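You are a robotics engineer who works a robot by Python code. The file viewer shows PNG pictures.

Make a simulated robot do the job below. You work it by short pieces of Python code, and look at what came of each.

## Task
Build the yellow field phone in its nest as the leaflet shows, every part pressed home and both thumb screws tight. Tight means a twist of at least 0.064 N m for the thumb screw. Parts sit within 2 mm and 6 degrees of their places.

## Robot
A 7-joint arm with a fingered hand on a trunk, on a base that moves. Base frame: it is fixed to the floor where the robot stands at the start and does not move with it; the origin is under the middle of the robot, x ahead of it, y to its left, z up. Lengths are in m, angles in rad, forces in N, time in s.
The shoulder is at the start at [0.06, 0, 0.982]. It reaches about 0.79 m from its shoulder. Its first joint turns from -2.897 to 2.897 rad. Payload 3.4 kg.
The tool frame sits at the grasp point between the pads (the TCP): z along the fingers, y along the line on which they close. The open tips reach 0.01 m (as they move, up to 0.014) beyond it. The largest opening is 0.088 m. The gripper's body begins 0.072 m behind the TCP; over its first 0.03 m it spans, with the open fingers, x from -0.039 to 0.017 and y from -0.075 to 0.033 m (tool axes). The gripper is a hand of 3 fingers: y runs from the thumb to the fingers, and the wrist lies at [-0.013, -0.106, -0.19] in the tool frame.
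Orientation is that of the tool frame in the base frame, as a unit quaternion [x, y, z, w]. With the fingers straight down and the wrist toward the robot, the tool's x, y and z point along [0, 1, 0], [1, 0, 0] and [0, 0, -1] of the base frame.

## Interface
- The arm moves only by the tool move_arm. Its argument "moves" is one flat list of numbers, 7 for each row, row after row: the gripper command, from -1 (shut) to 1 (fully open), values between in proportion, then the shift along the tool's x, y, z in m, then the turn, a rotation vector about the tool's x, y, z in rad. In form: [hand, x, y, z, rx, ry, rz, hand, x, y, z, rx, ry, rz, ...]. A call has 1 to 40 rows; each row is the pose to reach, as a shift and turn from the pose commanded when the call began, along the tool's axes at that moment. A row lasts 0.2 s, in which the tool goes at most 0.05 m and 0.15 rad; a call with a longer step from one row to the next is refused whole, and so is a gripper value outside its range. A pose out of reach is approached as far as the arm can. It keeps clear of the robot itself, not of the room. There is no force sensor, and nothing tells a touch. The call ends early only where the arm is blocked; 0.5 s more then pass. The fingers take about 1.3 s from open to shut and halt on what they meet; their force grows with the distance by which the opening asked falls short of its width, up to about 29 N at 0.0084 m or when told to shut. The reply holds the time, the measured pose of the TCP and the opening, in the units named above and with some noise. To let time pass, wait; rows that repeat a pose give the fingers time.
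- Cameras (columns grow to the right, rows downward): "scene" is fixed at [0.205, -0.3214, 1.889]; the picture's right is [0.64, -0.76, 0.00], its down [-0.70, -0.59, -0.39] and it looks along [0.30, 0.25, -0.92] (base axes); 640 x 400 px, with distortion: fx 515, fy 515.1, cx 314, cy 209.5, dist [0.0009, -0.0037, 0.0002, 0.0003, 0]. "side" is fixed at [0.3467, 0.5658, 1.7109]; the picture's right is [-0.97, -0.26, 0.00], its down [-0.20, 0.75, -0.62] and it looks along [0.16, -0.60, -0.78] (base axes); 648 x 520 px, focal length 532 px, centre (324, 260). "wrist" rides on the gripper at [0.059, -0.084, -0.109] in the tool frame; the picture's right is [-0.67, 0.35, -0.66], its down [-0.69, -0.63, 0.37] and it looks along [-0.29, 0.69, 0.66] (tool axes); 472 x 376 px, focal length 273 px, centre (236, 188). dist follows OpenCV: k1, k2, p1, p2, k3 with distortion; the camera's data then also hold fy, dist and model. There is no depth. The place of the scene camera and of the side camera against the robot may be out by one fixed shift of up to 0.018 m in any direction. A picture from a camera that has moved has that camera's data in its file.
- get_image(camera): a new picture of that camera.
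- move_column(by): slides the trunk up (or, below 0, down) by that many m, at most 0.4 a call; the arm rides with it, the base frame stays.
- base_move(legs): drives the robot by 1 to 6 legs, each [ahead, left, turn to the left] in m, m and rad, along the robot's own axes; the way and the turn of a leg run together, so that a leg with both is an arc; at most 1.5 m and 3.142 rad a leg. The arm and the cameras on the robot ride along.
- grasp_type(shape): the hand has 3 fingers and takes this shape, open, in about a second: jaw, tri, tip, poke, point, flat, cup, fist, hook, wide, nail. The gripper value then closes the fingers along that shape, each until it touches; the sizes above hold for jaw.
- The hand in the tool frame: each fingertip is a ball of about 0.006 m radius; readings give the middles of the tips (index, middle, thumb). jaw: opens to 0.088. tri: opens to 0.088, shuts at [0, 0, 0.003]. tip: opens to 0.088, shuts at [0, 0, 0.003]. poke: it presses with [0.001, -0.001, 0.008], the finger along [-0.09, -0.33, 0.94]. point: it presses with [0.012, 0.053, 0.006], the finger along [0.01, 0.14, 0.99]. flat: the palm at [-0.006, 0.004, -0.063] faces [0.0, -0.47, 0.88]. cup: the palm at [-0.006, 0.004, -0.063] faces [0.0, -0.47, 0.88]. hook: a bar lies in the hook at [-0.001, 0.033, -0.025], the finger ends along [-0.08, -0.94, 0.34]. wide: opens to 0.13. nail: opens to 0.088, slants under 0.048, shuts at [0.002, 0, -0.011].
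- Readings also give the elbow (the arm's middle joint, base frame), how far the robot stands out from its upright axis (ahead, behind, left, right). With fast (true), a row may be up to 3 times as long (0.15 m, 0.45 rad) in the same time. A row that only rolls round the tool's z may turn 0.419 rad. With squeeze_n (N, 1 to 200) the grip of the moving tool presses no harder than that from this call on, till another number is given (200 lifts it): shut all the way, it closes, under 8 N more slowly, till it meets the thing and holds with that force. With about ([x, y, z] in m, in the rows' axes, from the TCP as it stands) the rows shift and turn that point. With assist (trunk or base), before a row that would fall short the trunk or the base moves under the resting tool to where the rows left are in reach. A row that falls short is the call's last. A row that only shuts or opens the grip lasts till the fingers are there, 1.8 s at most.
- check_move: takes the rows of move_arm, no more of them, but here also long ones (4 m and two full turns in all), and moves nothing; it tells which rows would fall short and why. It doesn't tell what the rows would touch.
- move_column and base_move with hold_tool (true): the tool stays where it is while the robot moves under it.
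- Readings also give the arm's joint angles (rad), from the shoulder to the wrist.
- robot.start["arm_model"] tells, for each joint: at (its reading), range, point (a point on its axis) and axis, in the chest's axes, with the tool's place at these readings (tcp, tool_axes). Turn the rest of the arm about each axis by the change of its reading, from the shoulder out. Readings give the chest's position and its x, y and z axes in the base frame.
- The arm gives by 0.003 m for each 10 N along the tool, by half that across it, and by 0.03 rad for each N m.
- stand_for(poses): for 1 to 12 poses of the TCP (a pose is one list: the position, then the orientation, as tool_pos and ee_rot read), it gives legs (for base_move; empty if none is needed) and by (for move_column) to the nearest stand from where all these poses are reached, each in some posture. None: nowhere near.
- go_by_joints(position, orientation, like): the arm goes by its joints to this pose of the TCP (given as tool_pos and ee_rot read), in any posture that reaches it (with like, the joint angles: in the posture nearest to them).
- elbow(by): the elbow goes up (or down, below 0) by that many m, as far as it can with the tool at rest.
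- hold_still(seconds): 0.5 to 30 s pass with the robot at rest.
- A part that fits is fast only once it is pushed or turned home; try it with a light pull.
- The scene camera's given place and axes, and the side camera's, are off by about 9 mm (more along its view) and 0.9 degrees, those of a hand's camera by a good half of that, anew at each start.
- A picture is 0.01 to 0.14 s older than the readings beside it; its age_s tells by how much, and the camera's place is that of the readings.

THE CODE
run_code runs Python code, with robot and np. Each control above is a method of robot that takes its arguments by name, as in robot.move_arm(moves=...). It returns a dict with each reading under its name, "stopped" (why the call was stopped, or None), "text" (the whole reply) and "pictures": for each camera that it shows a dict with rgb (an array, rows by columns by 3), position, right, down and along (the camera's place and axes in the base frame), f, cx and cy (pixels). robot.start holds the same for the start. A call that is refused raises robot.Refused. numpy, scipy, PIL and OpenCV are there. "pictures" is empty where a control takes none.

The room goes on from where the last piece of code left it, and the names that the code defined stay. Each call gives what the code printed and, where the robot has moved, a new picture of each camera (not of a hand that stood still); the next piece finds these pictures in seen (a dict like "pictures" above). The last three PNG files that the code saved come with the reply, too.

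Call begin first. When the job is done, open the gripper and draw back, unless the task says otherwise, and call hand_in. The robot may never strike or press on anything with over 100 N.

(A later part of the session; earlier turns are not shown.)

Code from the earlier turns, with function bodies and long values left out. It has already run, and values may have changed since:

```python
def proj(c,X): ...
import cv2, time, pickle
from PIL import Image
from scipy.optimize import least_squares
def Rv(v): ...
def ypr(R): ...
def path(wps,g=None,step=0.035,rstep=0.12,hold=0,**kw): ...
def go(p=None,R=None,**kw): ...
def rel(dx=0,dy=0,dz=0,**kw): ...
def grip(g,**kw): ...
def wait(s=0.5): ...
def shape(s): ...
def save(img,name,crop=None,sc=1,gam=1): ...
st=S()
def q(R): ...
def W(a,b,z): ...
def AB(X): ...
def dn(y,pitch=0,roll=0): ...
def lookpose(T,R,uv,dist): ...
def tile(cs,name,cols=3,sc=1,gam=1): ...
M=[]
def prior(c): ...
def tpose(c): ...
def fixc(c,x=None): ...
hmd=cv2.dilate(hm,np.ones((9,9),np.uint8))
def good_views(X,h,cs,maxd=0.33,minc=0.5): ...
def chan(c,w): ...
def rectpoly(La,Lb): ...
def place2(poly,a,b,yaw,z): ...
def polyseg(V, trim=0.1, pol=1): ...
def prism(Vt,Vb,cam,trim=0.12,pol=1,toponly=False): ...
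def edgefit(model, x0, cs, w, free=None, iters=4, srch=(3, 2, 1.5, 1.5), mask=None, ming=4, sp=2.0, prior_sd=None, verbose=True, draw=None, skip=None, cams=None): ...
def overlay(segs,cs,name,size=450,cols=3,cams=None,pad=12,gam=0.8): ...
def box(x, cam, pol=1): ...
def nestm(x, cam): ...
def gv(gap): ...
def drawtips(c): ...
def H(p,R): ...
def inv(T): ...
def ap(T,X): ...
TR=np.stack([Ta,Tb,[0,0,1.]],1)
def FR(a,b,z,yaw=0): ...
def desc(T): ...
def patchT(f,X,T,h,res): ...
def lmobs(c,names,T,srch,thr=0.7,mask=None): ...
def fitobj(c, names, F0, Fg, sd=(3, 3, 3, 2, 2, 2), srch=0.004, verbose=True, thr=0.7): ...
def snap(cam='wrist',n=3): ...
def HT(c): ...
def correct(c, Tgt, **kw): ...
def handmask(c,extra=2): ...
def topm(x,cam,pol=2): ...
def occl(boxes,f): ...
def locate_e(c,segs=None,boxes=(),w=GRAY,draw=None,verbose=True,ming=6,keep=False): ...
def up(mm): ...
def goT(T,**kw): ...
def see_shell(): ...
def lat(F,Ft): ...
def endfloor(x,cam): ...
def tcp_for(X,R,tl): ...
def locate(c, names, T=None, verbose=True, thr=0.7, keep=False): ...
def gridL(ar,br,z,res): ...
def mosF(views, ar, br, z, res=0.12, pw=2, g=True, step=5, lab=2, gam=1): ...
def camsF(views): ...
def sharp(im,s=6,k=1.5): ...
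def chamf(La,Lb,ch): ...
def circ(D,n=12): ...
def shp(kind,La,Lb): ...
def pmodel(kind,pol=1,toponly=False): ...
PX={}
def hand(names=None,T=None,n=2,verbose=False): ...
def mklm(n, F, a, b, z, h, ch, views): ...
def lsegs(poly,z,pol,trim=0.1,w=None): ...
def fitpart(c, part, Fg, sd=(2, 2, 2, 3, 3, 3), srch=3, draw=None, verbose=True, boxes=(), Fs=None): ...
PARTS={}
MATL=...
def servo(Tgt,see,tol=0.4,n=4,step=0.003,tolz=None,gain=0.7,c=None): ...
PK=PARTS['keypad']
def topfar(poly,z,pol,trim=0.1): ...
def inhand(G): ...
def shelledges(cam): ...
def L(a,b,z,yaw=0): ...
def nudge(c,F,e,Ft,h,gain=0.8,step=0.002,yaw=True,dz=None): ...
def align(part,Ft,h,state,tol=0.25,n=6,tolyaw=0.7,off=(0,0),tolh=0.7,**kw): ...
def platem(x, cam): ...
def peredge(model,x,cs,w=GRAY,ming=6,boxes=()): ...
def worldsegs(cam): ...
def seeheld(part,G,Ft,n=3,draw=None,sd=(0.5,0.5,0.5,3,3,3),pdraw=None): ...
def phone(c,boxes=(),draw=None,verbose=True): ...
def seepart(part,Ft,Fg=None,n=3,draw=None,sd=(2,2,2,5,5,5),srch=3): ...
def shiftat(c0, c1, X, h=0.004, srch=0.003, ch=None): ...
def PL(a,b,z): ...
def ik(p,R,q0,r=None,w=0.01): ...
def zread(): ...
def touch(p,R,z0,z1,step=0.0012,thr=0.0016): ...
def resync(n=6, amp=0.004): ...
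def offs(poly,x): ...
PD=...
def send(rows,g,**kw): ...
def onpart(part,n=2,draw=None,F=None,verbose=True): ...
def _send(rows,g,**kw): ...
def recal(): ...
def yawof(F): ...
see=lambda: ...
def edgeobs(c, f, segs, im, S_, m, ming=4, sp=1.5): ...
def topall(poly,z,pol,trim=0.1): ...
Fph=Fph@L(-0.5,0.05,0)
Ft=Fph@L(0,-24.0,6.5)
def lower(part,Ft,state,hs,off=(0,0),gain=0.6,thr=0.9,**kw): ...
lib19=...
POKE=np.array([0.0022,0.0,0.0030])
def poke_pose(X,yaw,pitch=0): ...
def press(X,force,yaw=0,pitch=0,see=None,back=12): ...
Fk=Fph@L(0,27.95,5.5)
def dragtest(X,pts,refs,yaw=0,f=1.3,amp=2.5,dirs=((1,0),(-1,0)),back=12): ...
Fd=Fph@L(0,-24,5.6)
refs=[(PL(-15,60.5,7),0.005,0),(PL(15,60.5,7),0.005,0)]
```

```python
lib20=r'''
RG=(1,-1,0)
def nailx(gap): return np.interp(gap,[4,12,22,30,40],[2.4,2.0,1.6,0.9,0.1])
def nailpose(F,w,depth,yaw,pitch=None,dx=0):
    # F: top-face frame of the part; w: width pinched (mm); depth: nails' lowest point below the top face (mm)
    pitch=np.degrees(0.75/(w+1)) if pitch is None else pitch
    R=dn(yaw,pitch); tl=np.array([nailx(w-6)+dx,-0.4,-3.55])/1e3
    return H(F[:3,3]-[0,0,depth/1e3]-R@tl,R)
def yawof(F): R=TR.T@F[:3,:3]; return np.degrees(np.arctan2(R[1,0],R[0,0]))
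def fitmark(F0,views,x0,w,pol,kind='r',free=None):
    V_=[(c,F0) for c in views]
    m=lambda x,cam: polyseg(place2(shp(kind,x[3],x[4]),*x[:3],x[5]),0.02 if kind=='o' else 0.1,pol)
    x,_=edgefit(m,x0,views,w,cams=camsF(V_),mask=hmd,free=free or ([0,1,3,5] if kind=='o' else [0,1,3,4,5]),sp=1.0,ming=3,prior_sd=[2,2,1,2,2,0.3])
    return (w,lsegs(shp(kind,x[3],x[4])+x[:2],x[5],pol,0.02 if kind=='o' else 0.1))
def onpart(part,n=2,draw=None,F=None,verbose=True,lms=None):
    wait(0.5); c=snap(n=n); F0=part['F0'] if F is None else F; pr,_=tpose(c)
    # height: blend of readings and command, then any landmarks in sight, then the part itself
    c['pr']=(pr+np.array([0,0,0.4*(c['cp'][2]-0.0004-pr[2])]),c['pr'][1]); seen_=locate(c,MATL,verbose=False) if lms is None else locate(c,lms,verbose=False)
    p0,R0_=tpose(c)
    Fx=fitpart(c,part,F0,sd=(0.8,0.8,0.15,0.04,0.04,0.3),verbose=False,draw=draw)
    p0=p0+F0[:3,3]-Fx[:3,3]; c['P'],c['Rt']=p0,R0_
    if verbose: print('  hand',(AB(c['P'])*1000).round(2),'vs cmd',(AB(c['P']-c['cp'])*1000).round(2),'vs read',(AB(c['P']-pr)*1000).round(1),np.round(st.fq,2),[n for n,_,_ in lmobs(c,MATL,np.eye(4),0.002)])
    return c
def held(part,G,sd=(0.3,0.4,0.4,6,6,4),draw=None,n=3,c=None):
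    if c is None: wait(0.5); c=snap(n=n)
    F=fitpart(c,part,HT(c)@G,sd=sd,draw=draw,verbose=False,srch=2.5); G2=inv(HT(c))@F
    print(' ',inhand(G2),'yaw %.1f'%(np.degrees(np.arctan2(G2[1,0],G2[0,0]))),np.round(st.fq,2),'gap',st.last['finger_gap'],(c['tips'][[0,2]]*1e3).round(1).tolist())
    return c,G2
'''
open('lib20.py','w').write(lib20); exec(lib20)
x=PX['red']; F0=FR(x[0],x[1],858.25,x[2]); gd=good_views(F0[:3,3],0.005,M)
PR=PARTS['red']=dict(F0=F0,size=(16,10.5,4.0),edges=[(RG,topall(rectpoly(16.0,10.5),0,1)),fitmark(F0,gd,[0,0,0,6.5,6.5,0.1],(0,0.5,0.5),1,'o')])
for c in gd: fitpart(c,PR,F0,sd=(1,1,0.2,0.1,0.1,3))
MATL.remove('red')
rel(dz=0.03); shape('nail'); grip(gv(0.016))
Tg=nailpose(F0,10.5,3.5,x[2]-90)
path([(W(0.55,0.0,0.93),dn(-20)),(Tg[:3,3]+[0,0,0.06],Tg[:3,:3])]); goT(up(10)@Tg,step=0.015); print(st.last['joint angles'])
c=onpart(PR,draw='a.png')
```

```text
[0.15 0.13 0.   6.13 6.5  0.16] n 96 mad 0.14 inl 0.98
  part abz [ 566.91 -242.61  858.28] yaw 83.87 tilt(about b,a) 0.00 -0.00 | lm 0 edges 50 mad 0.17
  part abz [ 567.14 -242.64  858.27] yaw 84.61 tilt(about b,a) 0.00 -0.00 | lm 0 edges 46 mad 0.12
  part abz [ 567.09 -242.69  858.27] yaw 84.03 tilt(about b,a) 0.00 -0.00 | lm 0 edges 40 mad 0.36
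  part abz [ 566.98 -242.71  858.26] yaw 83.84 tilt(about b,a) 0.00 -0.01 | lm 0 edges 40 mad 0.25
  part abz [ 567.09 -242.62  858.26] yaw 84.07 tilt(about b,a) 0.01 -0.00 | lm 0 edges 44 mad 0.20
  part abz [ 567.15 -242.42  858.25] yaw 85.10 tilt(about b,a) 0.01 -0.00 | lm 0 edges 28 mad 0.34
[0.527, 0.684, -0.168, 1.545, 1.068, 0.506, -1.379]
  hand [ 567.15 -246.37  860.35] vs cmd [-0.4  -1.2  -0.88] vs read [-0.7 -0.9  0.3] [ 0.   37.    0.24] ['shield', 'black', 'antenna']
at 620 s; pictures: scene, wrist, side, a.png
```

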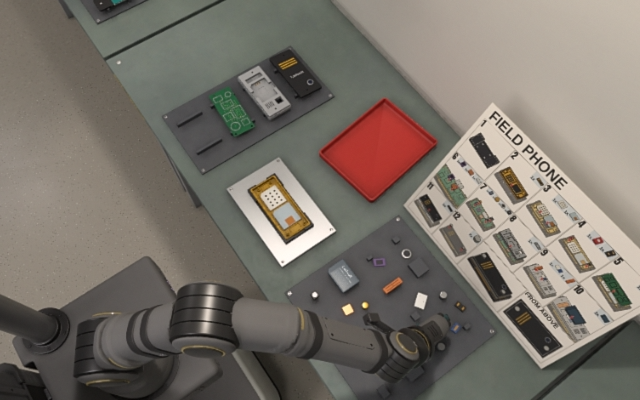

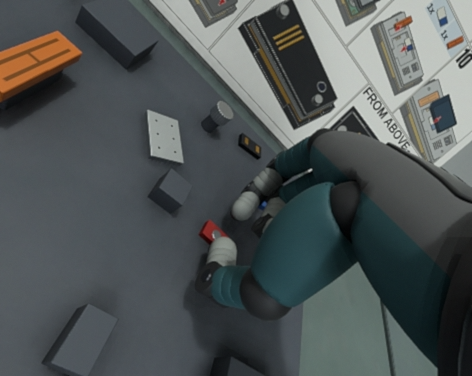

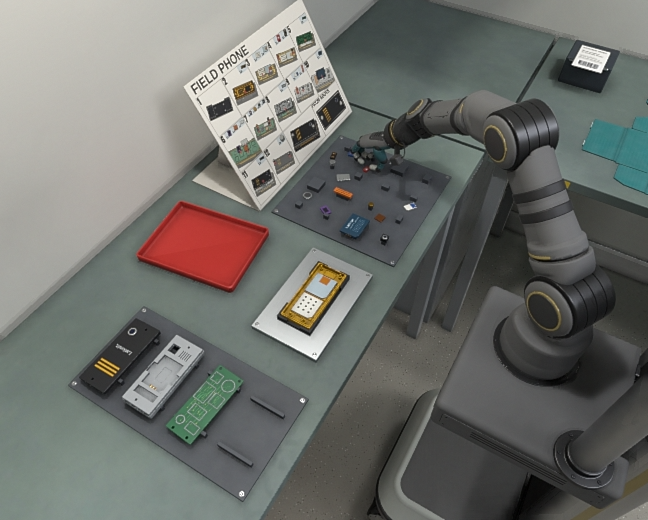

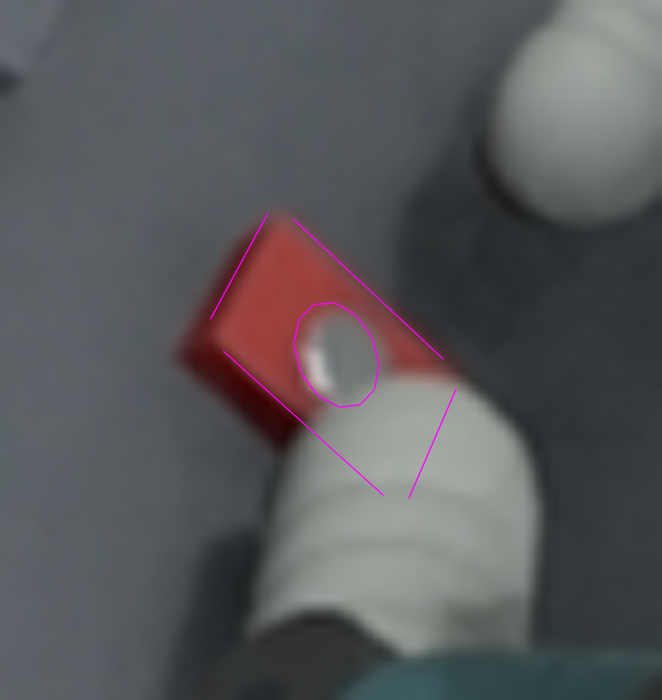

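```python
lib21=r'''
from scipy.special import ndtr
def cover(uv,G_,sg):
    # soft coverage of a convex polygon (any winding) on pixel centres G_
    a_=0.5*np.sum(uv[:,0]*np.roll(uv[:,1],-1)-uv[:,1]*np.roll(uv[:,0],-1))
    d=np.roll(uv,-1,0)-uv; ln=np.linalg.norm(d,axis=1); k=ln>1e-6; n=np.stack([-d[k,1],d[k,0]],1)/ln[k,None]*np.sign(a_)
    D=G_@n.T-(uv[k]*n).sum(1)
    if len(uv)>9: return [ndtr(D.min(1)/s) for s in sg]
    return [ndtr(D/s).prod(1) for s in sg]
from scipy.spatial import ConvexHull
YCC=np.array([[.299,.587,.114],[-.169,-.331,.5],[.5,-.419,-.081]])
SIG=(0.72,1.15)
def rc_setup(c,f,F,mod,m,margin=4):
    V=np.r_[np.c_[mod['poly'],np.zeros(len(mod['poly']))],np.c_[mod['poly'],np.full(len(mod['poly']),-mod['t'])]]/1e3
    uv=proj(f,ap(F,V)); mk=np.zeros((376,472),np.uint8); cv2.fillConvexPoly(mk,cv2.convexHull(uv.astype(np.float32)).astype(np.int32),1)
    mk=cv2.dilate(mk,cv2.getStructuringElement(cv2.MORPH_ELLIPSE,(2*margin+1,)*2))&(m==0)
    yy,xx=np.nonzero(mk); return np.c_[xx,yy]+0.5,c['rgb'][yy,xx]@YCC.T,uv.mean(0),np.ptp(uv,axis=0).max()/2
def rc_res(f,F,mod,S_,sig=None,full=False):
    G_,Y,c0,sc_=S_; P_=mod['poly']; n=len(P_); sig=sig or SIG
    ut=proj(f,ap(F,np.c_[P_,np.zeros(n)]/1e3)); ub=proj(f,ap(F,np.c_[P_,np.full(n,-mod['t'])]/1e3)); al=np.r_[ut,ub]
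    T=cover(ut,G_,sig); Hh=cover(al[ConvexHull(al).vertices],G_,sig)
    cam=ap(inv(F),f['position'])*1e3; d=np.roll(P_,-1,0)-P_; visf=(d[:,1]*(cam[0]-P_[:,0])-d[:,0]*(cam[1]-P_[:,1]))>0
    sp=[]
    for i in range(n):
        if visf[i] and visf[i-1] and (n<9 or i%3==0):
            e=ub[i]-ut[i]; e=e/np.linalg.norm(e); sp.append((G_-ut[i])@[-e[1],e[0]])
    Mk=[cover(proj(f,ap(F,np.c_[p,np.full(len(p),z)]/1e3)),G_,sig) for p,z in mod.get('marks',[])]
    x,y=((G_-c0)/sc_).T; out=[]; pred=[]
    for j,chs in ((0,[0]),(1,[1,2])):
        B=1-Hh[j]; Sd=np.clip(Hh[j]-T[j],0,None)
        A_=[B,B*x,B*y,B*x*x,B*x*y,B*y*y,T[j],T[j]*x,T[j]*y,Sd]+[Sd*(ndtr(s/max(sig[j],2 if n>9 else 0))-0.5) for s in sp]+[m_[j] for m_ in Mk]
        A_=np.stack(A_,1); co=np.linalg.solve(A_.T@A_+0.02*np.eye(A_.shape[1]),A_.T@Y[:,chs]); pr=A_@co; pred.append(pr); out.append((Y[:,chs]-pr).ravel()*(1 if j==0 else 0.8))
    if full: return np.hstack(pred)
    e=np.concatenate(out); return np.sign(e)*np.sqrt(36*np.log1p(e*e/36))
def rc_draw(c,f,F,mod,S_,size=330,extra=()):
    G_=S_[0].astype(int); lo=np.maximum(G_.min(0)-8,0); hi=G_.max(0)+9; im=c['rgb'].copy(); im2=im*0.3
    im2[G_[:,1],G_[:,0]]=rc_res(f,F,mod,S_,full=True)@np.linalg.inv(YCC).T
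    k=size/max(hi-lo); o_=[]
    for i,I_ in enumerate((im,im2)):
        I_=cv2.resize(I_[lo[1]:hi[1],lo[0]:hi[0]].astype(np.float32),None,fx=k,fy=k,interpolation=cv2.INTER_CUBIC)
        I_=np.ascontiguousarray((255*(I_.clip(0,255)/255)**0.8).astype(np.uint8))
        if i==0:
            for FF,pl,col in [(F,mod['poly'],(255,0,255))]+list(extra):
                uv=proj(f,ap(FF,np.c_[pl,np.zeros(len(pl))]/1e3)); cv2.polylines(I_,[(((uv-lo)*k-0.5)*16).astype(np.int32)],True,col,1,cv2.LINE_AA,4)
        o_.append(I_)
    return np.hstack(o_)
def rcfit(c,mod,Fg,sd=(1,1,0.3,1,1,3),draw=None,verbose=True,mask=None,margin=4,extra=(),Fs=None,size=450):
    f=fixc(c); sdv=np.r_[np.array(sd[:3]),np.array(sd[3:])]; m=c['mask'] if mask is None else mask
    Fof=lambda v: Fg@H(v[:3]/1e3,Rv(np.radians(v[3:]))); v=np.zeros(6) if Fs is None else lat(Fs,Fg)
    for sig,mg in (((1.6,1.8),margin+2),(None,margin)):
        S_=rc_setup(c,f,Fof(v),mod,m,mg)
        if len(S_[0])<40: print('rcfit: hidden'); return Fg
        o=least_squares(lambda u: np.r_[rc_res(f,Fof(u-100),mod,S_,sig)/12,(u-100)/sdv],v+100,diff_step=2e-4,max_nfev=20); v=o.x-100
    F=Fof(v); st.fq=(len(S_[0]),np.sqrt(np.mean(o.fun[:-6]**2))*12)
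    if verbose: print('  rc',desc(F),'px %d rms %.1f'%st.fq)
    if draw: Image.fromarray(rc_draw(c,f,F,mod,S_,size,extra)).save(draw)
    return F
def rcmulti(cs,mk,x0,sd,draw=None,fitsig=False):
    # mk(x)->(frame, model)
    x=np.array(x0,float); fs=[fixc(c) for c in cs]; sd=np.array(sd,float)
    for sig in ((1.3,1.6),None,None):
        F,mod=mk(x); Ss=[rc_setup(c,f,F,mod,c['mask']) for c,f in zip(cs,fs)]
        def res(u):
            y=x+(u-100); F,mod=mk(y); return np.concatenate([rc_res(f,F,mod,S_,sig)/12 for f,S_ in zip(fs,Ss)]+[(y-x0)/sd])
        o=least_squares(res,np.full(len(x),100.),diff_step=2e-4,max_nfev=12); x=x+o.x-100
    F,mod=mk(x); print(x.round(2),'rms %.1f'%(np.sqrt(np.mean(o.fun**2))*12),len(cs))
    if fitsig:
        for sg in ((0.5,0.9),(0.6,1.0),(0.72,1.15),(0.85,1.3),(1,1.5)): 
            rs=[rc_res(f,F,mod,S_,sg) for f,S_ in zip(fs,Ss)]; print(sg,np.sqrt(np.mean(np.concatenate([r[:len(r)//3] for r in rs])**2)).round(2),np.sqrt(np.mean(np.concatenate([r[len(r)//3:] for r in rs])**2)).round(2))
    ims=[rc_draw(c,f,F,mod,S_,170) for c,f,S_ in zip(cs,fs,Ss)][:4]
    if draw: tile(ims,draw,cols=4)
    return x,F,mod,ims
def circN(D,n=18): return circ(D,n)
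'''
open('lib21.py','w').write(lib21); exec(lib21)
t0=time.time()
x=PX['red']; gd=good_views(W(x[0]/1e3,x[1]/1e3,0.858),0.008,M)+[c]
mk=lambda x:(FR(x[0],x[1],x[2],x[3]),dict(poly=rectpoly(x[4],x[5]),t=x[6],marks=[(circN(x[7]),0.1)]))
xr,F0,mod,_=rcmulti(gd[:-1],mk,[x[0],x[1],858.25,x[2],16,10.5,4,6.2],[2,2,1,5,1,1,1,1],draw='a.png',fitsig=True); print(time.time()-t0)
for cc in gd: rcfit(cc,mod,F0,sd=(1,1,0.1,0.1,0.1,3),draw='b.png')
```

```text
[ 567.13 -242.64  858.34   83.99   16.13   10.15    3.09    5.98] rms 1.7 6
(0.5, 0.9) 2.82 1.17
(0.6, 1.0) 2.75 0.98
(0.72, 1.15) 2.79 0.78
(0.85, 1.3) 2.96 0.76
(1, 1.5) 3.22 0.96
2.940622329711914
  rc abz [ 567.08 -242.59  858.35] yaw 83.93 tilt(about b,a) -0.00 -0.00 px 769 rms 1.6
  rc abz [ 567.21 -242.66  858.35] yaw 84.17 tilt(about b,a) -0.00 -0.00 px 696 rms 1.7
  rc abz [ 567.17 -242.65  858.35] yaw 83.56 tilt(about b,a) 0.01 -0.00 px 664 rms 1.5
  rc abz [ 567.06 -242.69  858.35] yaw 84.02 tilt(about b,a) -0.00 -0.01 px 550 rms 1.6
  rc abz [ 567.13 -242.61  858.36] yaw 84.13 tilt(about b,a) 0.01 -0.00 px 852 rms 1.9
  rc abz [ 567.23 -242.77  858.35] yaw 83.85 tilt(about b,a) 0.01 -0.00 px 345 rms 2.1
  rc abz [ 566.86 -243.29  858.38] yaw 84.94 tilt(about b,a) 0.01 -0.01 px 665 rms 2.4
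at 620 s; pictures: a.png, b.png
```

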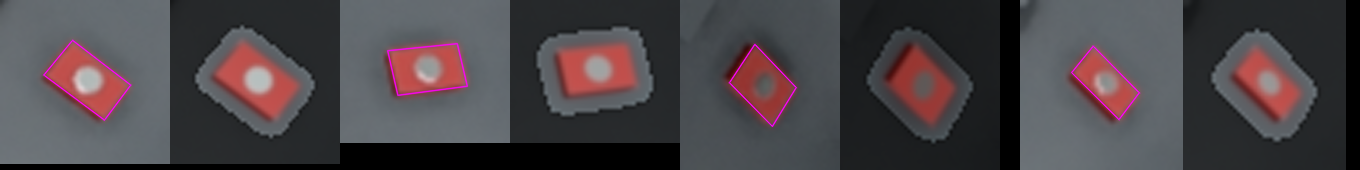

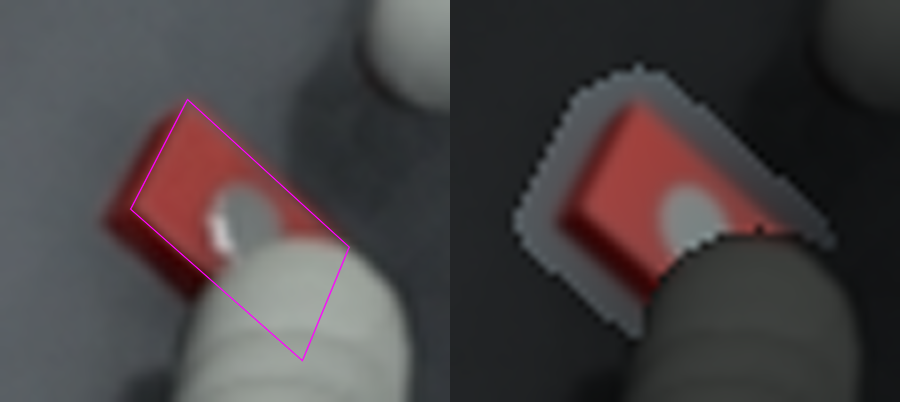

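```python
SIG=(0.65,1.25)
MOD={'red':(F0,mod)}; mod['t']=3.5
def R_(La,Lb,a=0,b=0,z=0.05): return (rectpoly(La,Lb)+[a,b],z)
specs={
 'black':(lambda x:dict(poly=rectpoly(x[4],x[5]),t=x[6],marks=[R_(x[7],x[8],x[9]),R_(x[7],x[8],-x[9])]),[22,12,3.5,3.5,6.5,5.8]),
 'purple':(lambda x:dict(poly=rectpoly(x[4],x[5]),t=x[6],marks=[R_(x[7],x[8])]),[24,16,3.5,14,10]),
 'copper':(lambda x:dict(poly=rectpoly(x[4],x[5]),t=x[6]),[18,18,3]),
 'shield':(lambda x:dict(poly=rectpoly(x[4],x[5]),t=x[6]),[20,30,3]),
 'blue':(lambda x:dict(poly=rectpoly(x[4],x[5]),t=x[6],marks=[R_(x[7],x[8])]),[18,12,4.5,11,3.5]),
 'gold':(lambda x:dict(poly=circN(x[4]),t=x[5]),[12,4]),
 'speaker':(lambda x:dict(poly=circN(x[4]),t=x[5],marks=[(circN(x[6]),0.1)]),[20,5,13]),
 'camera':(lambda x:dict(poly=rectpoly(x[4],x[4]),t=x[5],marks=[(circN(x[6]),x[8]),(circN(x[7]),x[8])]),[14,7,10.5,6,1.0]),
 'sim':(lambda x:dict(poly=chamf(x[4],x[5],3),t=x[6],marks=[R_(x[7],x[8],0,x[9])]),[15,25,1,13,9,-7]),
 'antenna':(lambda x:dict(poly=rectpoly(x[4],x[5]),t=x[6]),[42,12,5]),
 'battery':(lambda x:dict(poly=chamf(x[4],x[5],6),t=x[6]),[42,56,5.5])}
ims=[]
for n,(fm,x1) in specs.items():
    x=PX[n].copy()
    if n=='battery': x[1]=-59
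    gd=good_views(W(x[0]/1e3,x[1]/1e3,x[5]/1e3),0.008,M)[:6]
    print(n,end=' ')
    xr,F_,m_,im=rcmulti(gd,lambda x:(FR(*x[:4]),fm(x)),[x[0],x[1],x[5],x[2]]+x1,[2,2,1,0.01 if n in('gold','speaker') else 5]+[1.5]*len(x1))
    MOD[n]=(F_,m_); ims+=(im+[np.zeros((5,5,3))]*4)[:2]
tile(ims,'a.png',cols=4)
```

```text
black [ 658.2  -245.9   858.11  102.29   21.61   11.65    3.96    3.4     6.43    6.02] rms 1.7 4
purple [583.12 -78.28 858.01 -30.97  23.66  15.8    3.5   13.93   9.9 ] rms 1.9 4
copper [ 469.82 -119.07  857.47   -8.41   17.63   17.64    3.02] rms 2.3 6
shield [ 600.68 -190.68  857.58  -56.1    20.26   30.11    3.15] rms 2.2 6
blue [ 621.67 -272.78  858.57   12.64   18.18   12.33    4.07   12.09    4.17] rms 2.2 5
gold [ 500.55 -133.9   870.52   -0.     11.56   13.31] rms 3.2 6
speaker [641.03 -96.83 858.76  -0.    19.89   4.89  14.65] rms 3.4 4
camera [430.93 -59.62 874.77   0.26  13.38  10.55  10.05   6.34   0.65] rms 2.9 3
sim [ 427.66 -185.45  855.23  -34.17   15.14   25.09    0.5    13.25    9.47   -6.91] rms 2.4 6
antenna [ 570.47 -134.27  871.77   -0.14   42.3    12.31    4.13] rms 3.7 4
battery [500.91 -59.98 871.04  -0.22  41.34  57.09  11.86] rms 4.4 4
at 620 s; pictures: a.png
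```

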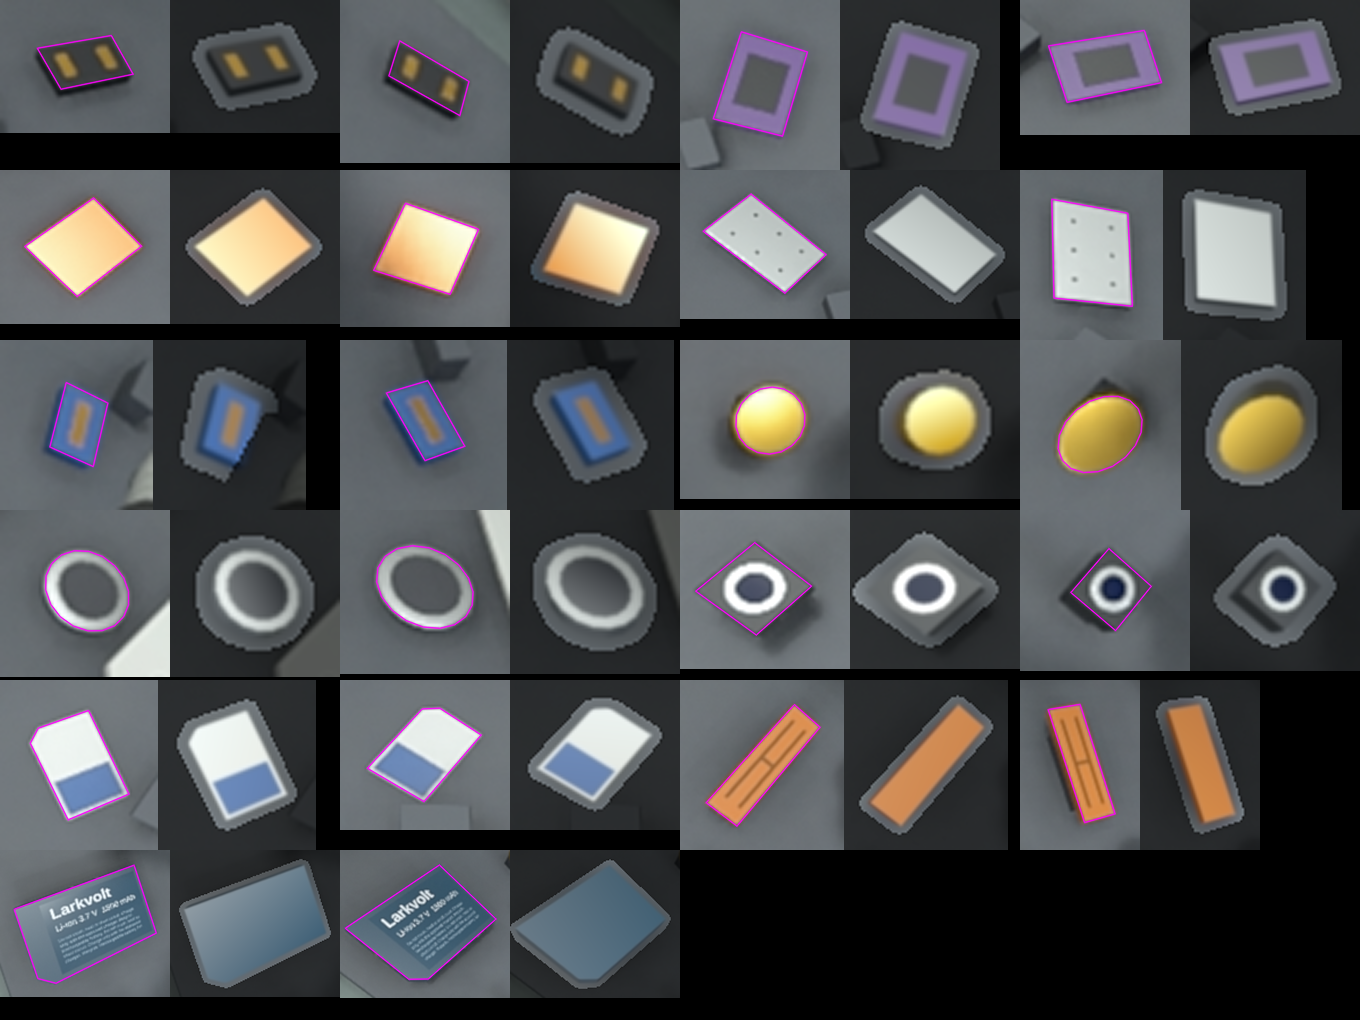

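```python
lib22=r'''
def onpart(F0,mod,n=2,draw=None,verbose=True):
    wait(0.5); c=snap(n=n); pr,_=tpose(c)
    c['pr']=(pr+np.array([0,0,0.4*(c['cp'][2]-0.0004-pr[2])]),c['pr'][1]); locate(c,MATL,verbose=False)
    p0,R0_=tpose(c)
    Fx=rcfit(c,mod,F0,sd=(1,1,0.1,0.04,0.04,0.3),verbose=False,draw=draw)
    p0=p0+F0[:3,3]-Fx[:3,3]; c['P'],c['Rt']=p0,R0_
    if verbose: print('  hand',(AB(c['P'])*1000).round(2),'vs cmd',(AB(c['P']-c['cp'])*1000).round(2),'vs read',(AB(c['P']-pr)*1000).round(1),np.round(st.fq,1),[n for n,_,_ in lmobs(c,MATL,np.eye(4),0.002)])
    return c
def held(mod,G,sd=(0.3,0.4,0.4,6,6,4),draw=None,n=3,c=None):
    if c is None: wait(0.5); c=snap(n=n)
    F=rcfit(c,mod,HT(c)@G,sd=sd,draw=draw,verbose=False); G2=inv(HT(c))@F
    print(' ',inhand(G2),'yaw %.1f'%(np.degrees(np.arctan2(G2[1,0],G2[0,0]))),np.round(st.fq,1),'gap',st.last['finger_gap'],(c['tips'][[0,2]]*1e3).round(1).tolist())
    return c,G2
def pick(F0,mod,Tg,sq=3,lift=8,h1=5,tol=0.5,tolz=0.35):
    see=lambda: onpart(F0,mod)
    goT(up(h1)@Tg,step=0.005); c=see()
    go(c['cp']+0.8*(Tg[:3,3]-c['P'])*[1,1,0]+[0,0,Tg[2,3]-c['P'][2]],step=0.0025)
    c=servo(Tg,see,tol,tolz=tolz,n=3); G=inv(HT(c))@F0; print('  before:',inhand(G))
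    grip(-1,squeeze_n=sq); c,G=held(mod,G,sd=(0.3,1.5,0.2,1,1,5),draw='a.png')
    rel(dz=lift/1e3,step=0.004); c,G=held(mod,G,sd=(0.25,0.5,0.5,6,6,4),draw='b.png')
    return c,G
'''
open('lib22.py','w').write(lib22); exec(lib22)
F0,mod=MOD['red']; mod['t']=3.8
Tg=nailpose(F0,10.1,3.4,yawof(F0)-90)
c,G=pick(F0,mod,Tg)
```

```text
hand [ 567.22 -245.51  855.71] vs cmd [-0.3  -0.42 -0.72] vs read [-1.3 -0.3 -0.8] [741.    2.5] ['shield', 'black', 'antenna']
  hand [ 567.49 -244.74  851.48] vs cmd [-0.27  0.01 -0.67] vs read [-0.5 -0.2 -0.8] [794.    2.5] ['shield', 'black', 'antenna']
  servo err [-0.03  0.34  0.05]
  before: in hand xyz [ 2.09 -0.12 -6.88] tilt about y -0.3 about x 3.8
  in hand xyz [ 1.9  -0.86 -6.93] tilt about y -0.7 about x 4.1 yaw -2.0 [422.    1.5] gap 0.006 [[2.5, 7.8, -10.8], [1.8, -9.9, -10.1]]
  in hand xyz [ 2.29 -1.27 -6.02] tilt about y -13.3 about x 0.6 yaw -3.4 [458.    1.9] gap 0.0054 [[2.3, 8.1, -9.6], [1.8, -9.9, -10.1]]
at 626 s; pictures: scene, wrist, side, a.png, b.png
```

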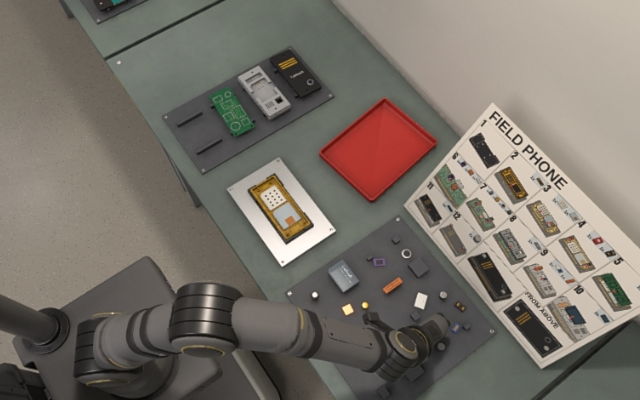

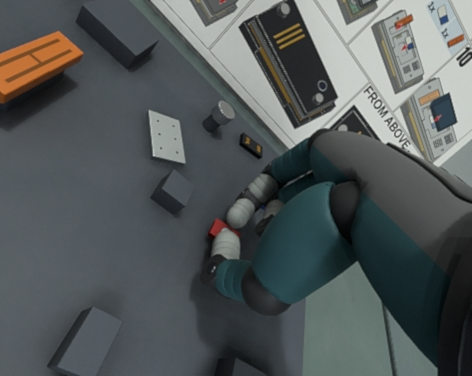

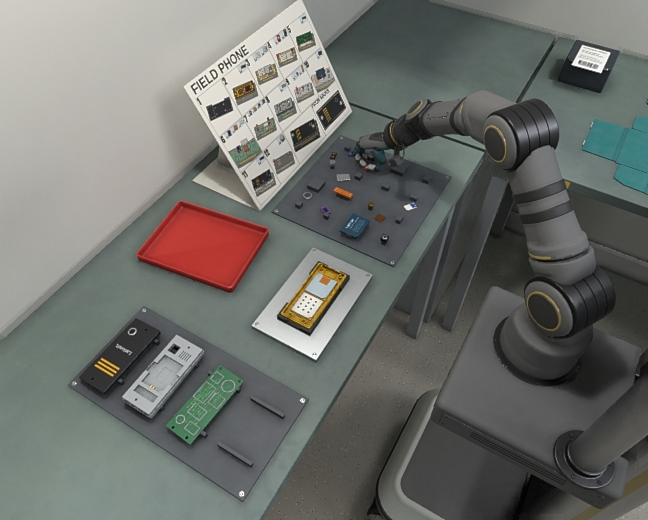

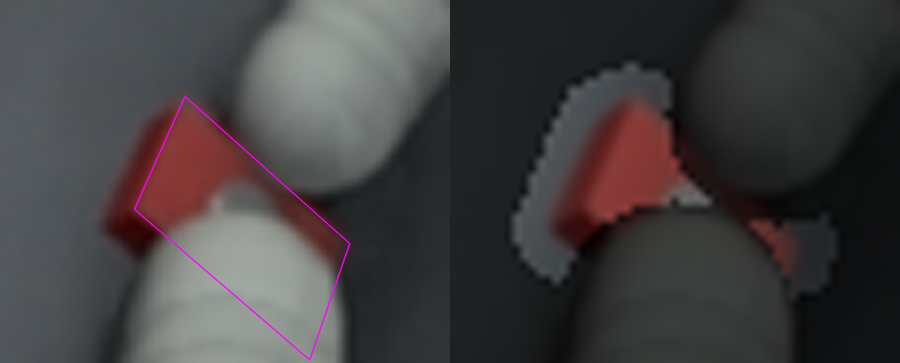

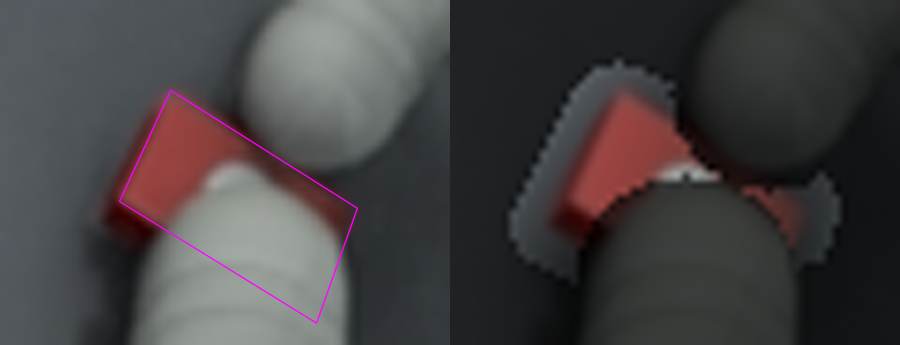

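```python
lib23=r'''
def seeheld2(mod,G,Ft,n=3,draw=None,sd=(0.15,0.2,0.25,1.5,1.5,1.5),pdraw=None,refit=True):
    wait(0.5); c=snap(n=n); La,Lb=np.ptp(mod['poly'],axis=0); t=mod['t']
    phone(c,boxes=[(HT(c)@G,La,Lb,-t,0)],draw=pdraw,verbose=False)
    Ft=c['Fph']@inv(Fph)@Ft
    F=rcfit(c,mod,HT(c)@G,sd=sd if refit else [0.005]*3+[0.05]*3,verbose=False,draw=draw,margin=2,extra=[(Ft,mod['poly'],(0,255,255))])
    e=lat(F,Ft); e[:2]=(inv(Ft)@F@np.array([0,0,-t/2e3,1]))[:2]*1e3; G2=inv(HT(c))@F
    print('  ab h',e[:3].round(2),'tilt',e[3:5].round(1),'yaw',e[5].round(1),'|',(G2[:3,3]*1e3).round(2),np.round(st.fq,1),'gap',st.last['finger_gap'],'| h-cmd',(AB(c['P']-c['cp'])*1000).round(1),'h-read',(AB(c['P']-prior(c)[0])*1000).round(1),'shell',lat(c['Fph'],Fph)[[0,1,5]].round(2))
    return c,F,e
def seepart2(mod,Ft,Fg=None,n=3,draw=None,sd=(1.5,1.5,0.7,8,8,8),Fs=None):
    wait(0.5); c=snap(n=n); La,Lb=np.ptp(mod['poly'],axis=0); t=mod['t']
    phone(c,boxes=[(Ft,La,Lb,-t,0)],verbose=False); Ft=c['Fph']@inv(Fph)@Ft
    F=rcfit(c,mod,Ft if Fg is None else Fg,sd=sd,verbose=False,draw=draw,margin=2,extra=[(Ft,mod['poly'],(0,255,255))]); e=lat(F,Ft)
    print('  seat: ab h',e[:3].round(2),'tilt',e[3:5].round(1),'yaw',e[5].round(1),np.round(st.fq,1),'| h-cmd',(AB(c['P']-c['cp'])*1000).round(1),'shell',lat(c['Fph'],Fph)[[0,1,5]].round(2))
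    return c,F,e
def carry(Tg,z=0.897,step=0.02,via=()):
    go(np.r_[st.p[:2],z],step=0.008); path(list(via)+[(np.r_[Tg[:2,3],z],Tg[:3,:3])],step=step,rstep=0.1); goT(Tg,step=0.006)
'''
open('lib23.py','w').write(lib23); exec(lib23)
Fph=Fph@L(0.25,0,0)
Ft=Fph@L(0,59.75,2.2+3.8,180)
Tl=H(np.zeros(3),Rv(np.array([-np.radians(8),0,0])))
Tg=up(13)@Ft@Tl@inv(G); print(ypr(Tg[:3,:3]))
carry(Tg)
c,G=held(mod,G,sd=(0.25,0.5,0.5,6,6,4),draw='b.png')
c,F,e=seeheld2(mod,G,Ft,draw='a.png',pdraw='c.png')
```

```text
[71.09  8.54 13.45]
  in hand xyz [ 2.3  -1.48 -5.63] tilt about y -10.6 about x 2.5 yaw -4.2 [472.    4.2] gap 0.0054 [[2.3, 8.1, -9.6], [1.8, -9.9, -10.1]]
  ab h [-0.43 -0.44 11.86] tilt [-6.3 -2.8] yaw 1.0 | [ 2.31 -1.46 -5.64] [344.    3.7] gap 0.0054 | h-cmd [ 0.3  0.4 -0.8] h-read [ 0.8 -0.1 -0.2] shell [-0.23  0.    0.09]
at 634 s; pictures: scene, wrist, side, cw.png, c.png, a.png
```

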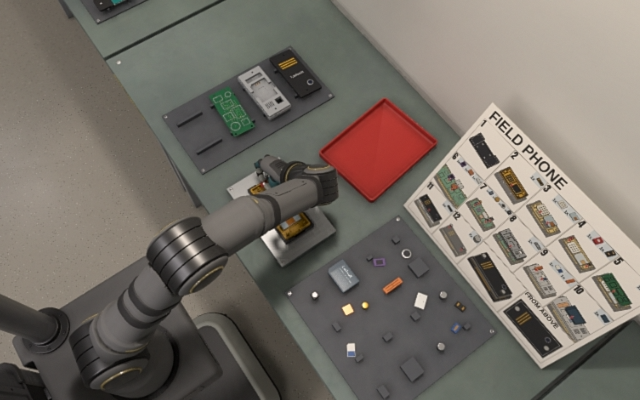

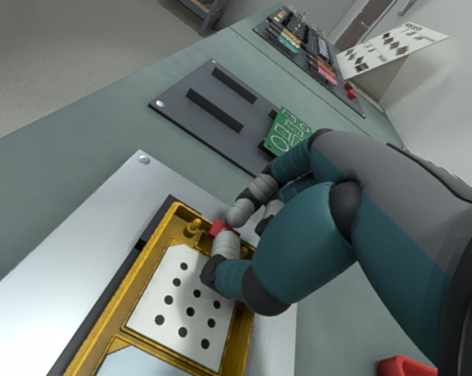

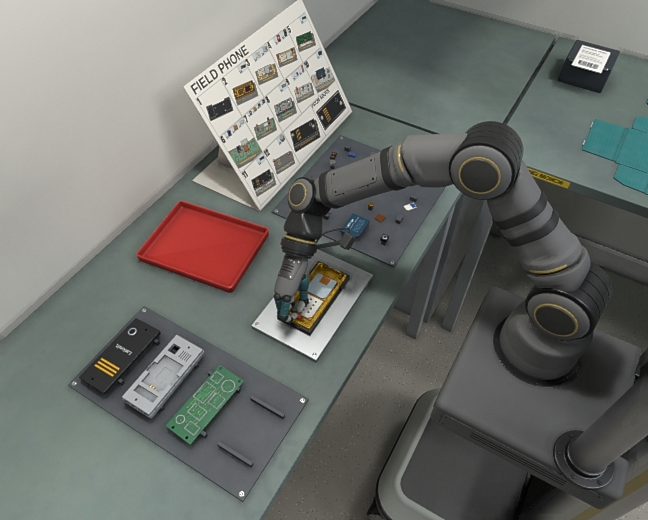

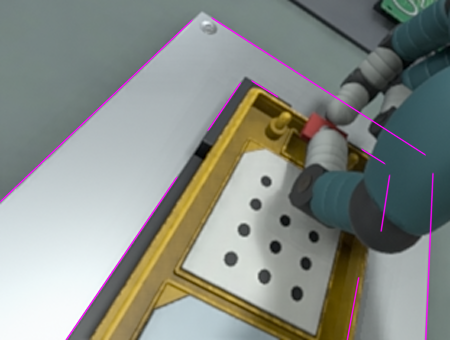

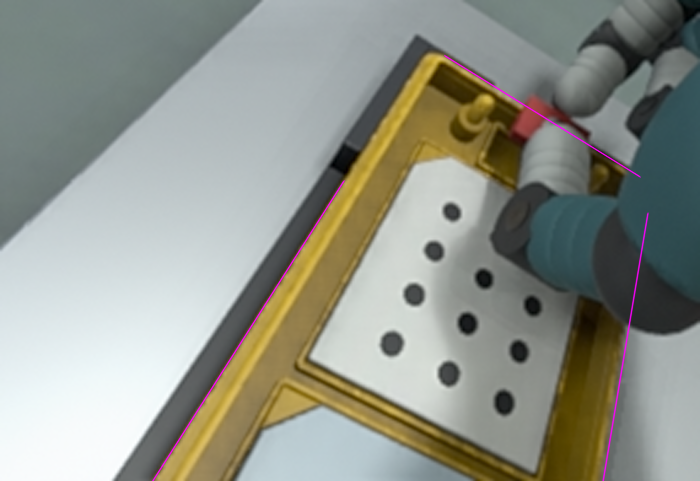

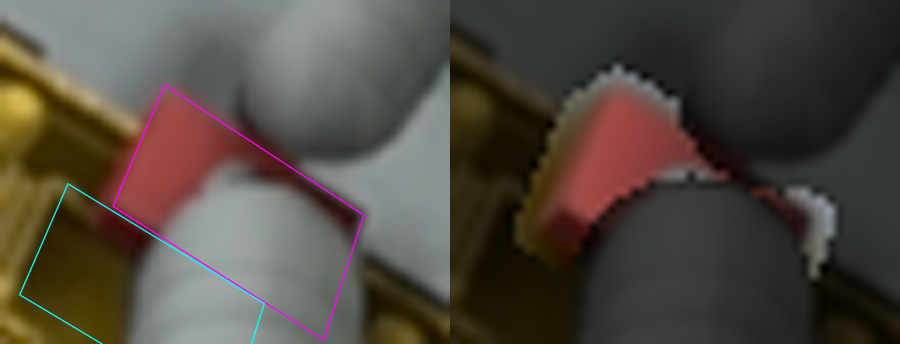

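```python
def align2(mod,Ft,h,state,tol=0.25,n=5,tolyaw=1.5,off=(0,0),tolh=0.5,**kw):
    c,F,e=state
    for i in range(n):
        e2=e.copy(); e2[:2]-=off
        if np.abs(e2[:2]).max()<tol and abs(e[2]-h)<tolh and abs(e[5])<tolyaw: break
        if abs(e[5])<tolyaw: e2[5]=0
        nudge(c,F,e2,Ft,h,gain=0.8 if np.abs(e2[:2]).max()<1.5 else 1); c,F,e=seeheld2(mod,inv(HT(c))@F,Ft,**kw)
    return c,F,e
c,F,e=align2(mod,Ft,5.3,(c,F,e),draw='a.png',sd=(0.05,0.1,0.15,0.5,0.5,0.5))
save(c,'b.png',(170,170,290,300),7,gam=0.8)
```

```text
ab h [-0.17 -0.25  5.14] tilt [-6.5 -2.8] yaw 0.8 | [ 2.32 -1.46 -5.61] [344.    3.5] gap 0.0054 | h-cmd [ 0.5  0.5 -0.9] h-read [ 0.2 -0.2 -0.8] shell [-0.22  0.01  0.04]
at 636 s; pictures: scene, wrist, side, a.png, b.png
```

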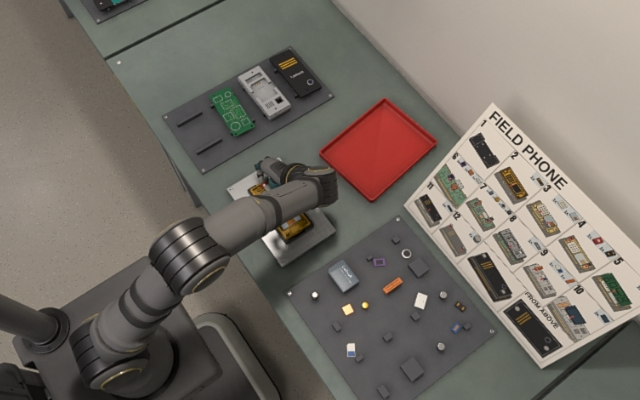

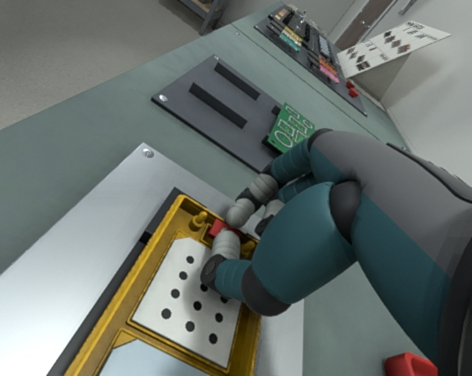

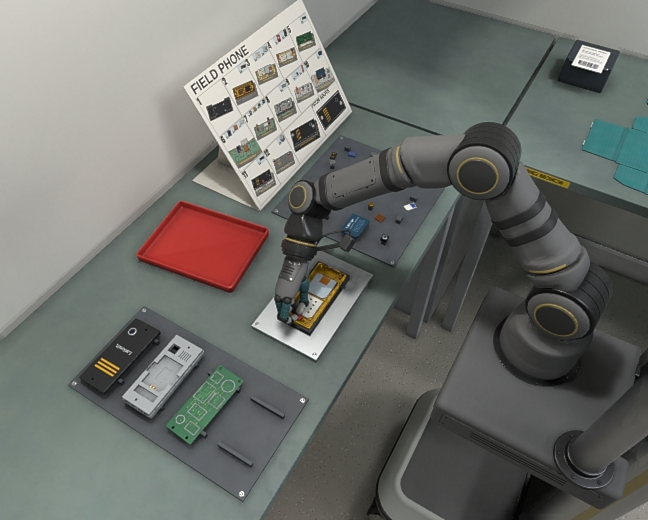

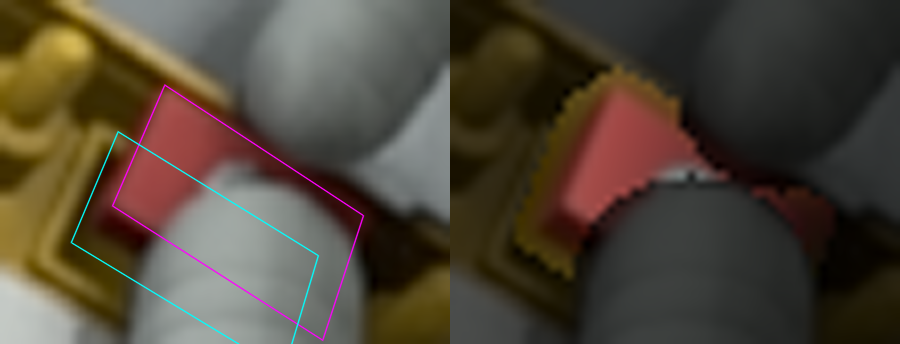

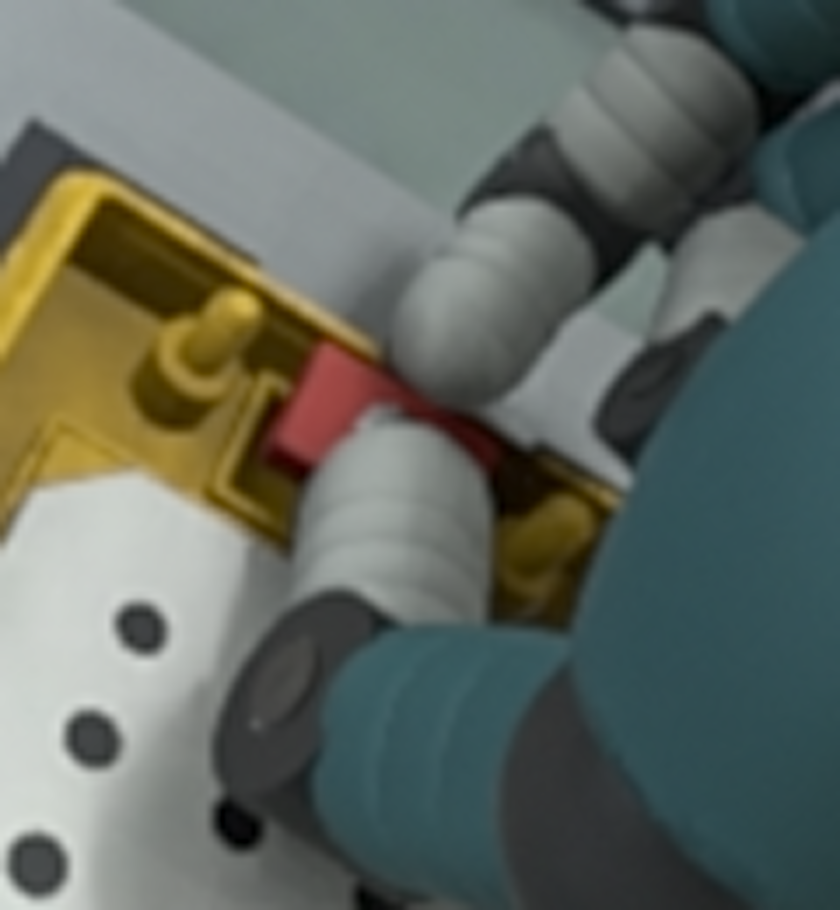

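```python
grip(gv(0.0095),squeeze_n=200); wait(0.5); rel(dz=0.012,step=0.004); grip(gv(0.035))
c,F,e=seepart2(mod,Ft,draw='a.png'); save(c,'b.png',(150,170,290,320),6,gam=0.8)
```

```text
seat: ab h [-0.32 -0.38  0.07] tilt [5.3 2.7] yaw -0.4 [588.   4.] | h-cmd [ 0.4  0.4 -0.8] shell [-0.25 -0.22  0.08]
at 640 s; pictures: scene, wrist, side, a.png, b.png
```

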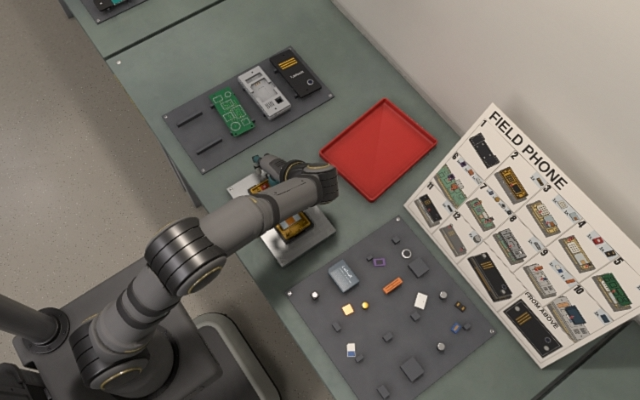

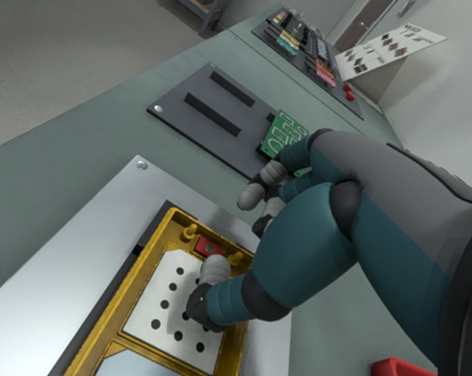

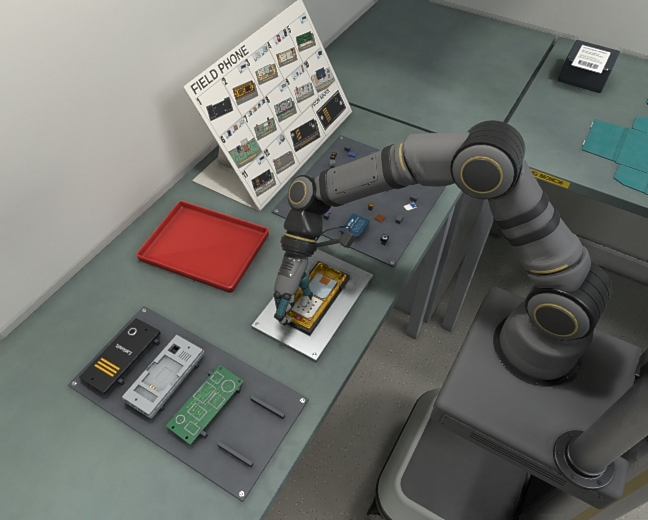

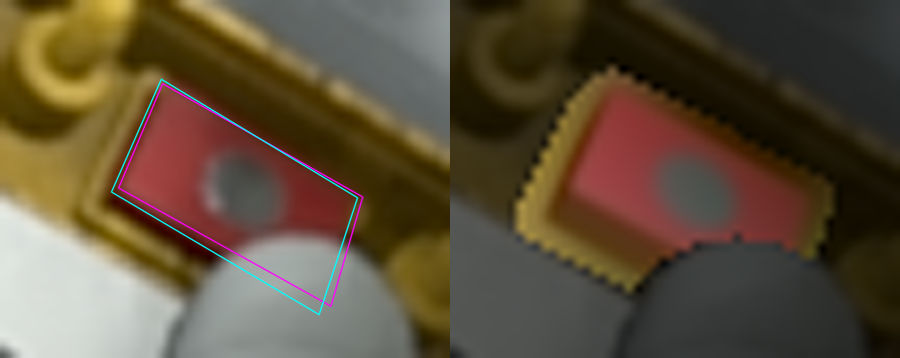

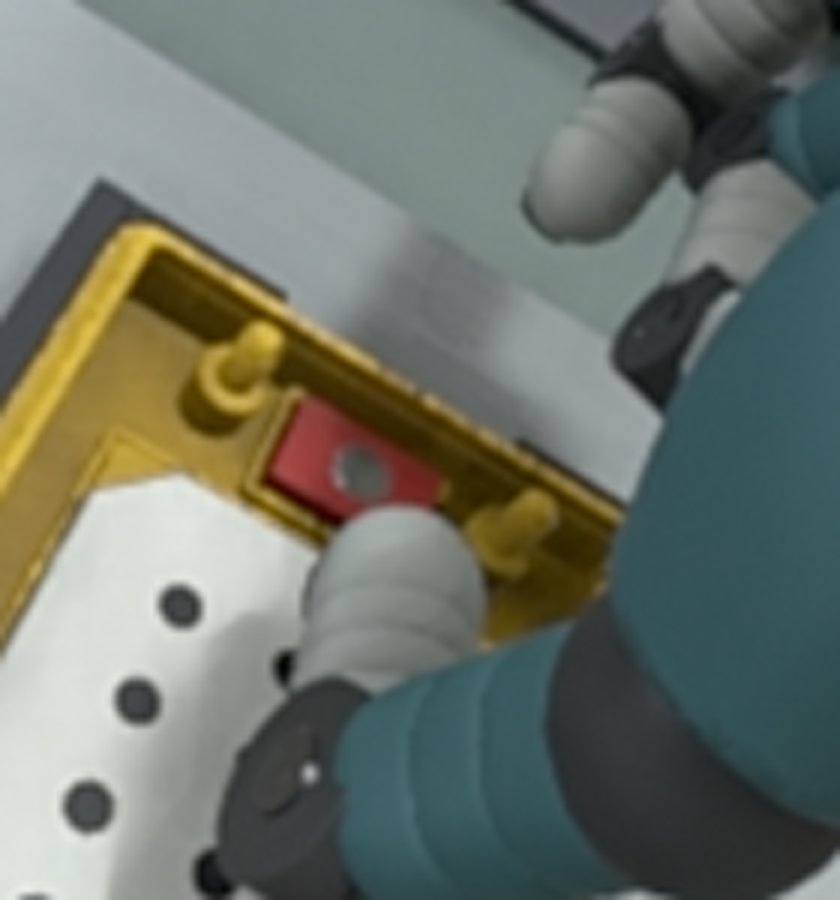

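```python
rel(dz=0.02,step=0.01); go(st.p+[0,0,0.005],dn(60)); shape('poke'); grip(-1)
Ft=Fph@L(0,59.75,6.0)
press(Ft[:3,3],15,yaw=60,back=15)
lib24=r'''
def inspect(X,views,dist=0.16,zmin=0.905):
    cs=[]
    for y,pt,uv in views:
        R=dn(y,pt); d=dist; p=lookpose(X,R,uv,d)
        while p[2]<zmin: d+=0.005; p=lookpose(X,R,uv,d)
        path([(np.r_[st.p[:2],max(st.p[2],zmin)],st.R),(p,R)]); wait(0.5); c=snap(n=4); phone(c,verbose=False); cs.append(c)
    Fs=[c['Fph'] for c in cs]; m=np.mean([lat(F,Fph) for F in Fs],0); print('  shell',m[[0,1,5]].round(2),np.std([lat(F,Fph) for F in Fs],0)[[0,1,5]].round(2))
    return cs,Fph@L(m[0],m[1],0,m[5])
def seatfit(cs,Fp,mod,abz,yaw=0,x0=None,draw=None):
    Ft=Fp@L(*abz,yaw)
    mk=lambda x:(Ft@H(x[:3]/1e3,Rv(np.radians(x[3:]))),mod)
    x,F,_,ims=rcmulti(cs,mk,np.zeros(6) if x0 is None else x0,[1.5,1.5,1.5,8,8,8])
    if draw:
        tile([rc_draw(c,fixc(c),F,mod,rc_setup(c,fixc(c),F,mod,c['mask'],7),400,[(Ft,mod['poly'],(0,255,255))])[:,:] for c in cs],draw,cols=2)
    return x,F
'''
open('lib24.py','w').write(lib24); exec(lib24)
cs,Fp=inspect(Ft[:3,3],[(90,-15,(150,170)),(10,-25,(150,170)),(-70,-20,(150,170))])
x,F=seatfit(cs,Fp,mod,(0,59.75,6.0),draw='a.png')
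```

```text
pressed: tip at [ 0.35 60.25  7.1 ] force 19 N
  shell [0.24 0.23 0.03] [0.14 0.28 0.09]
[-0.18  0.13  1.1   0.26  0.32  0.09] rms 4.1 3
at 661 s; pictures: scene, wrist, side, a.png
```

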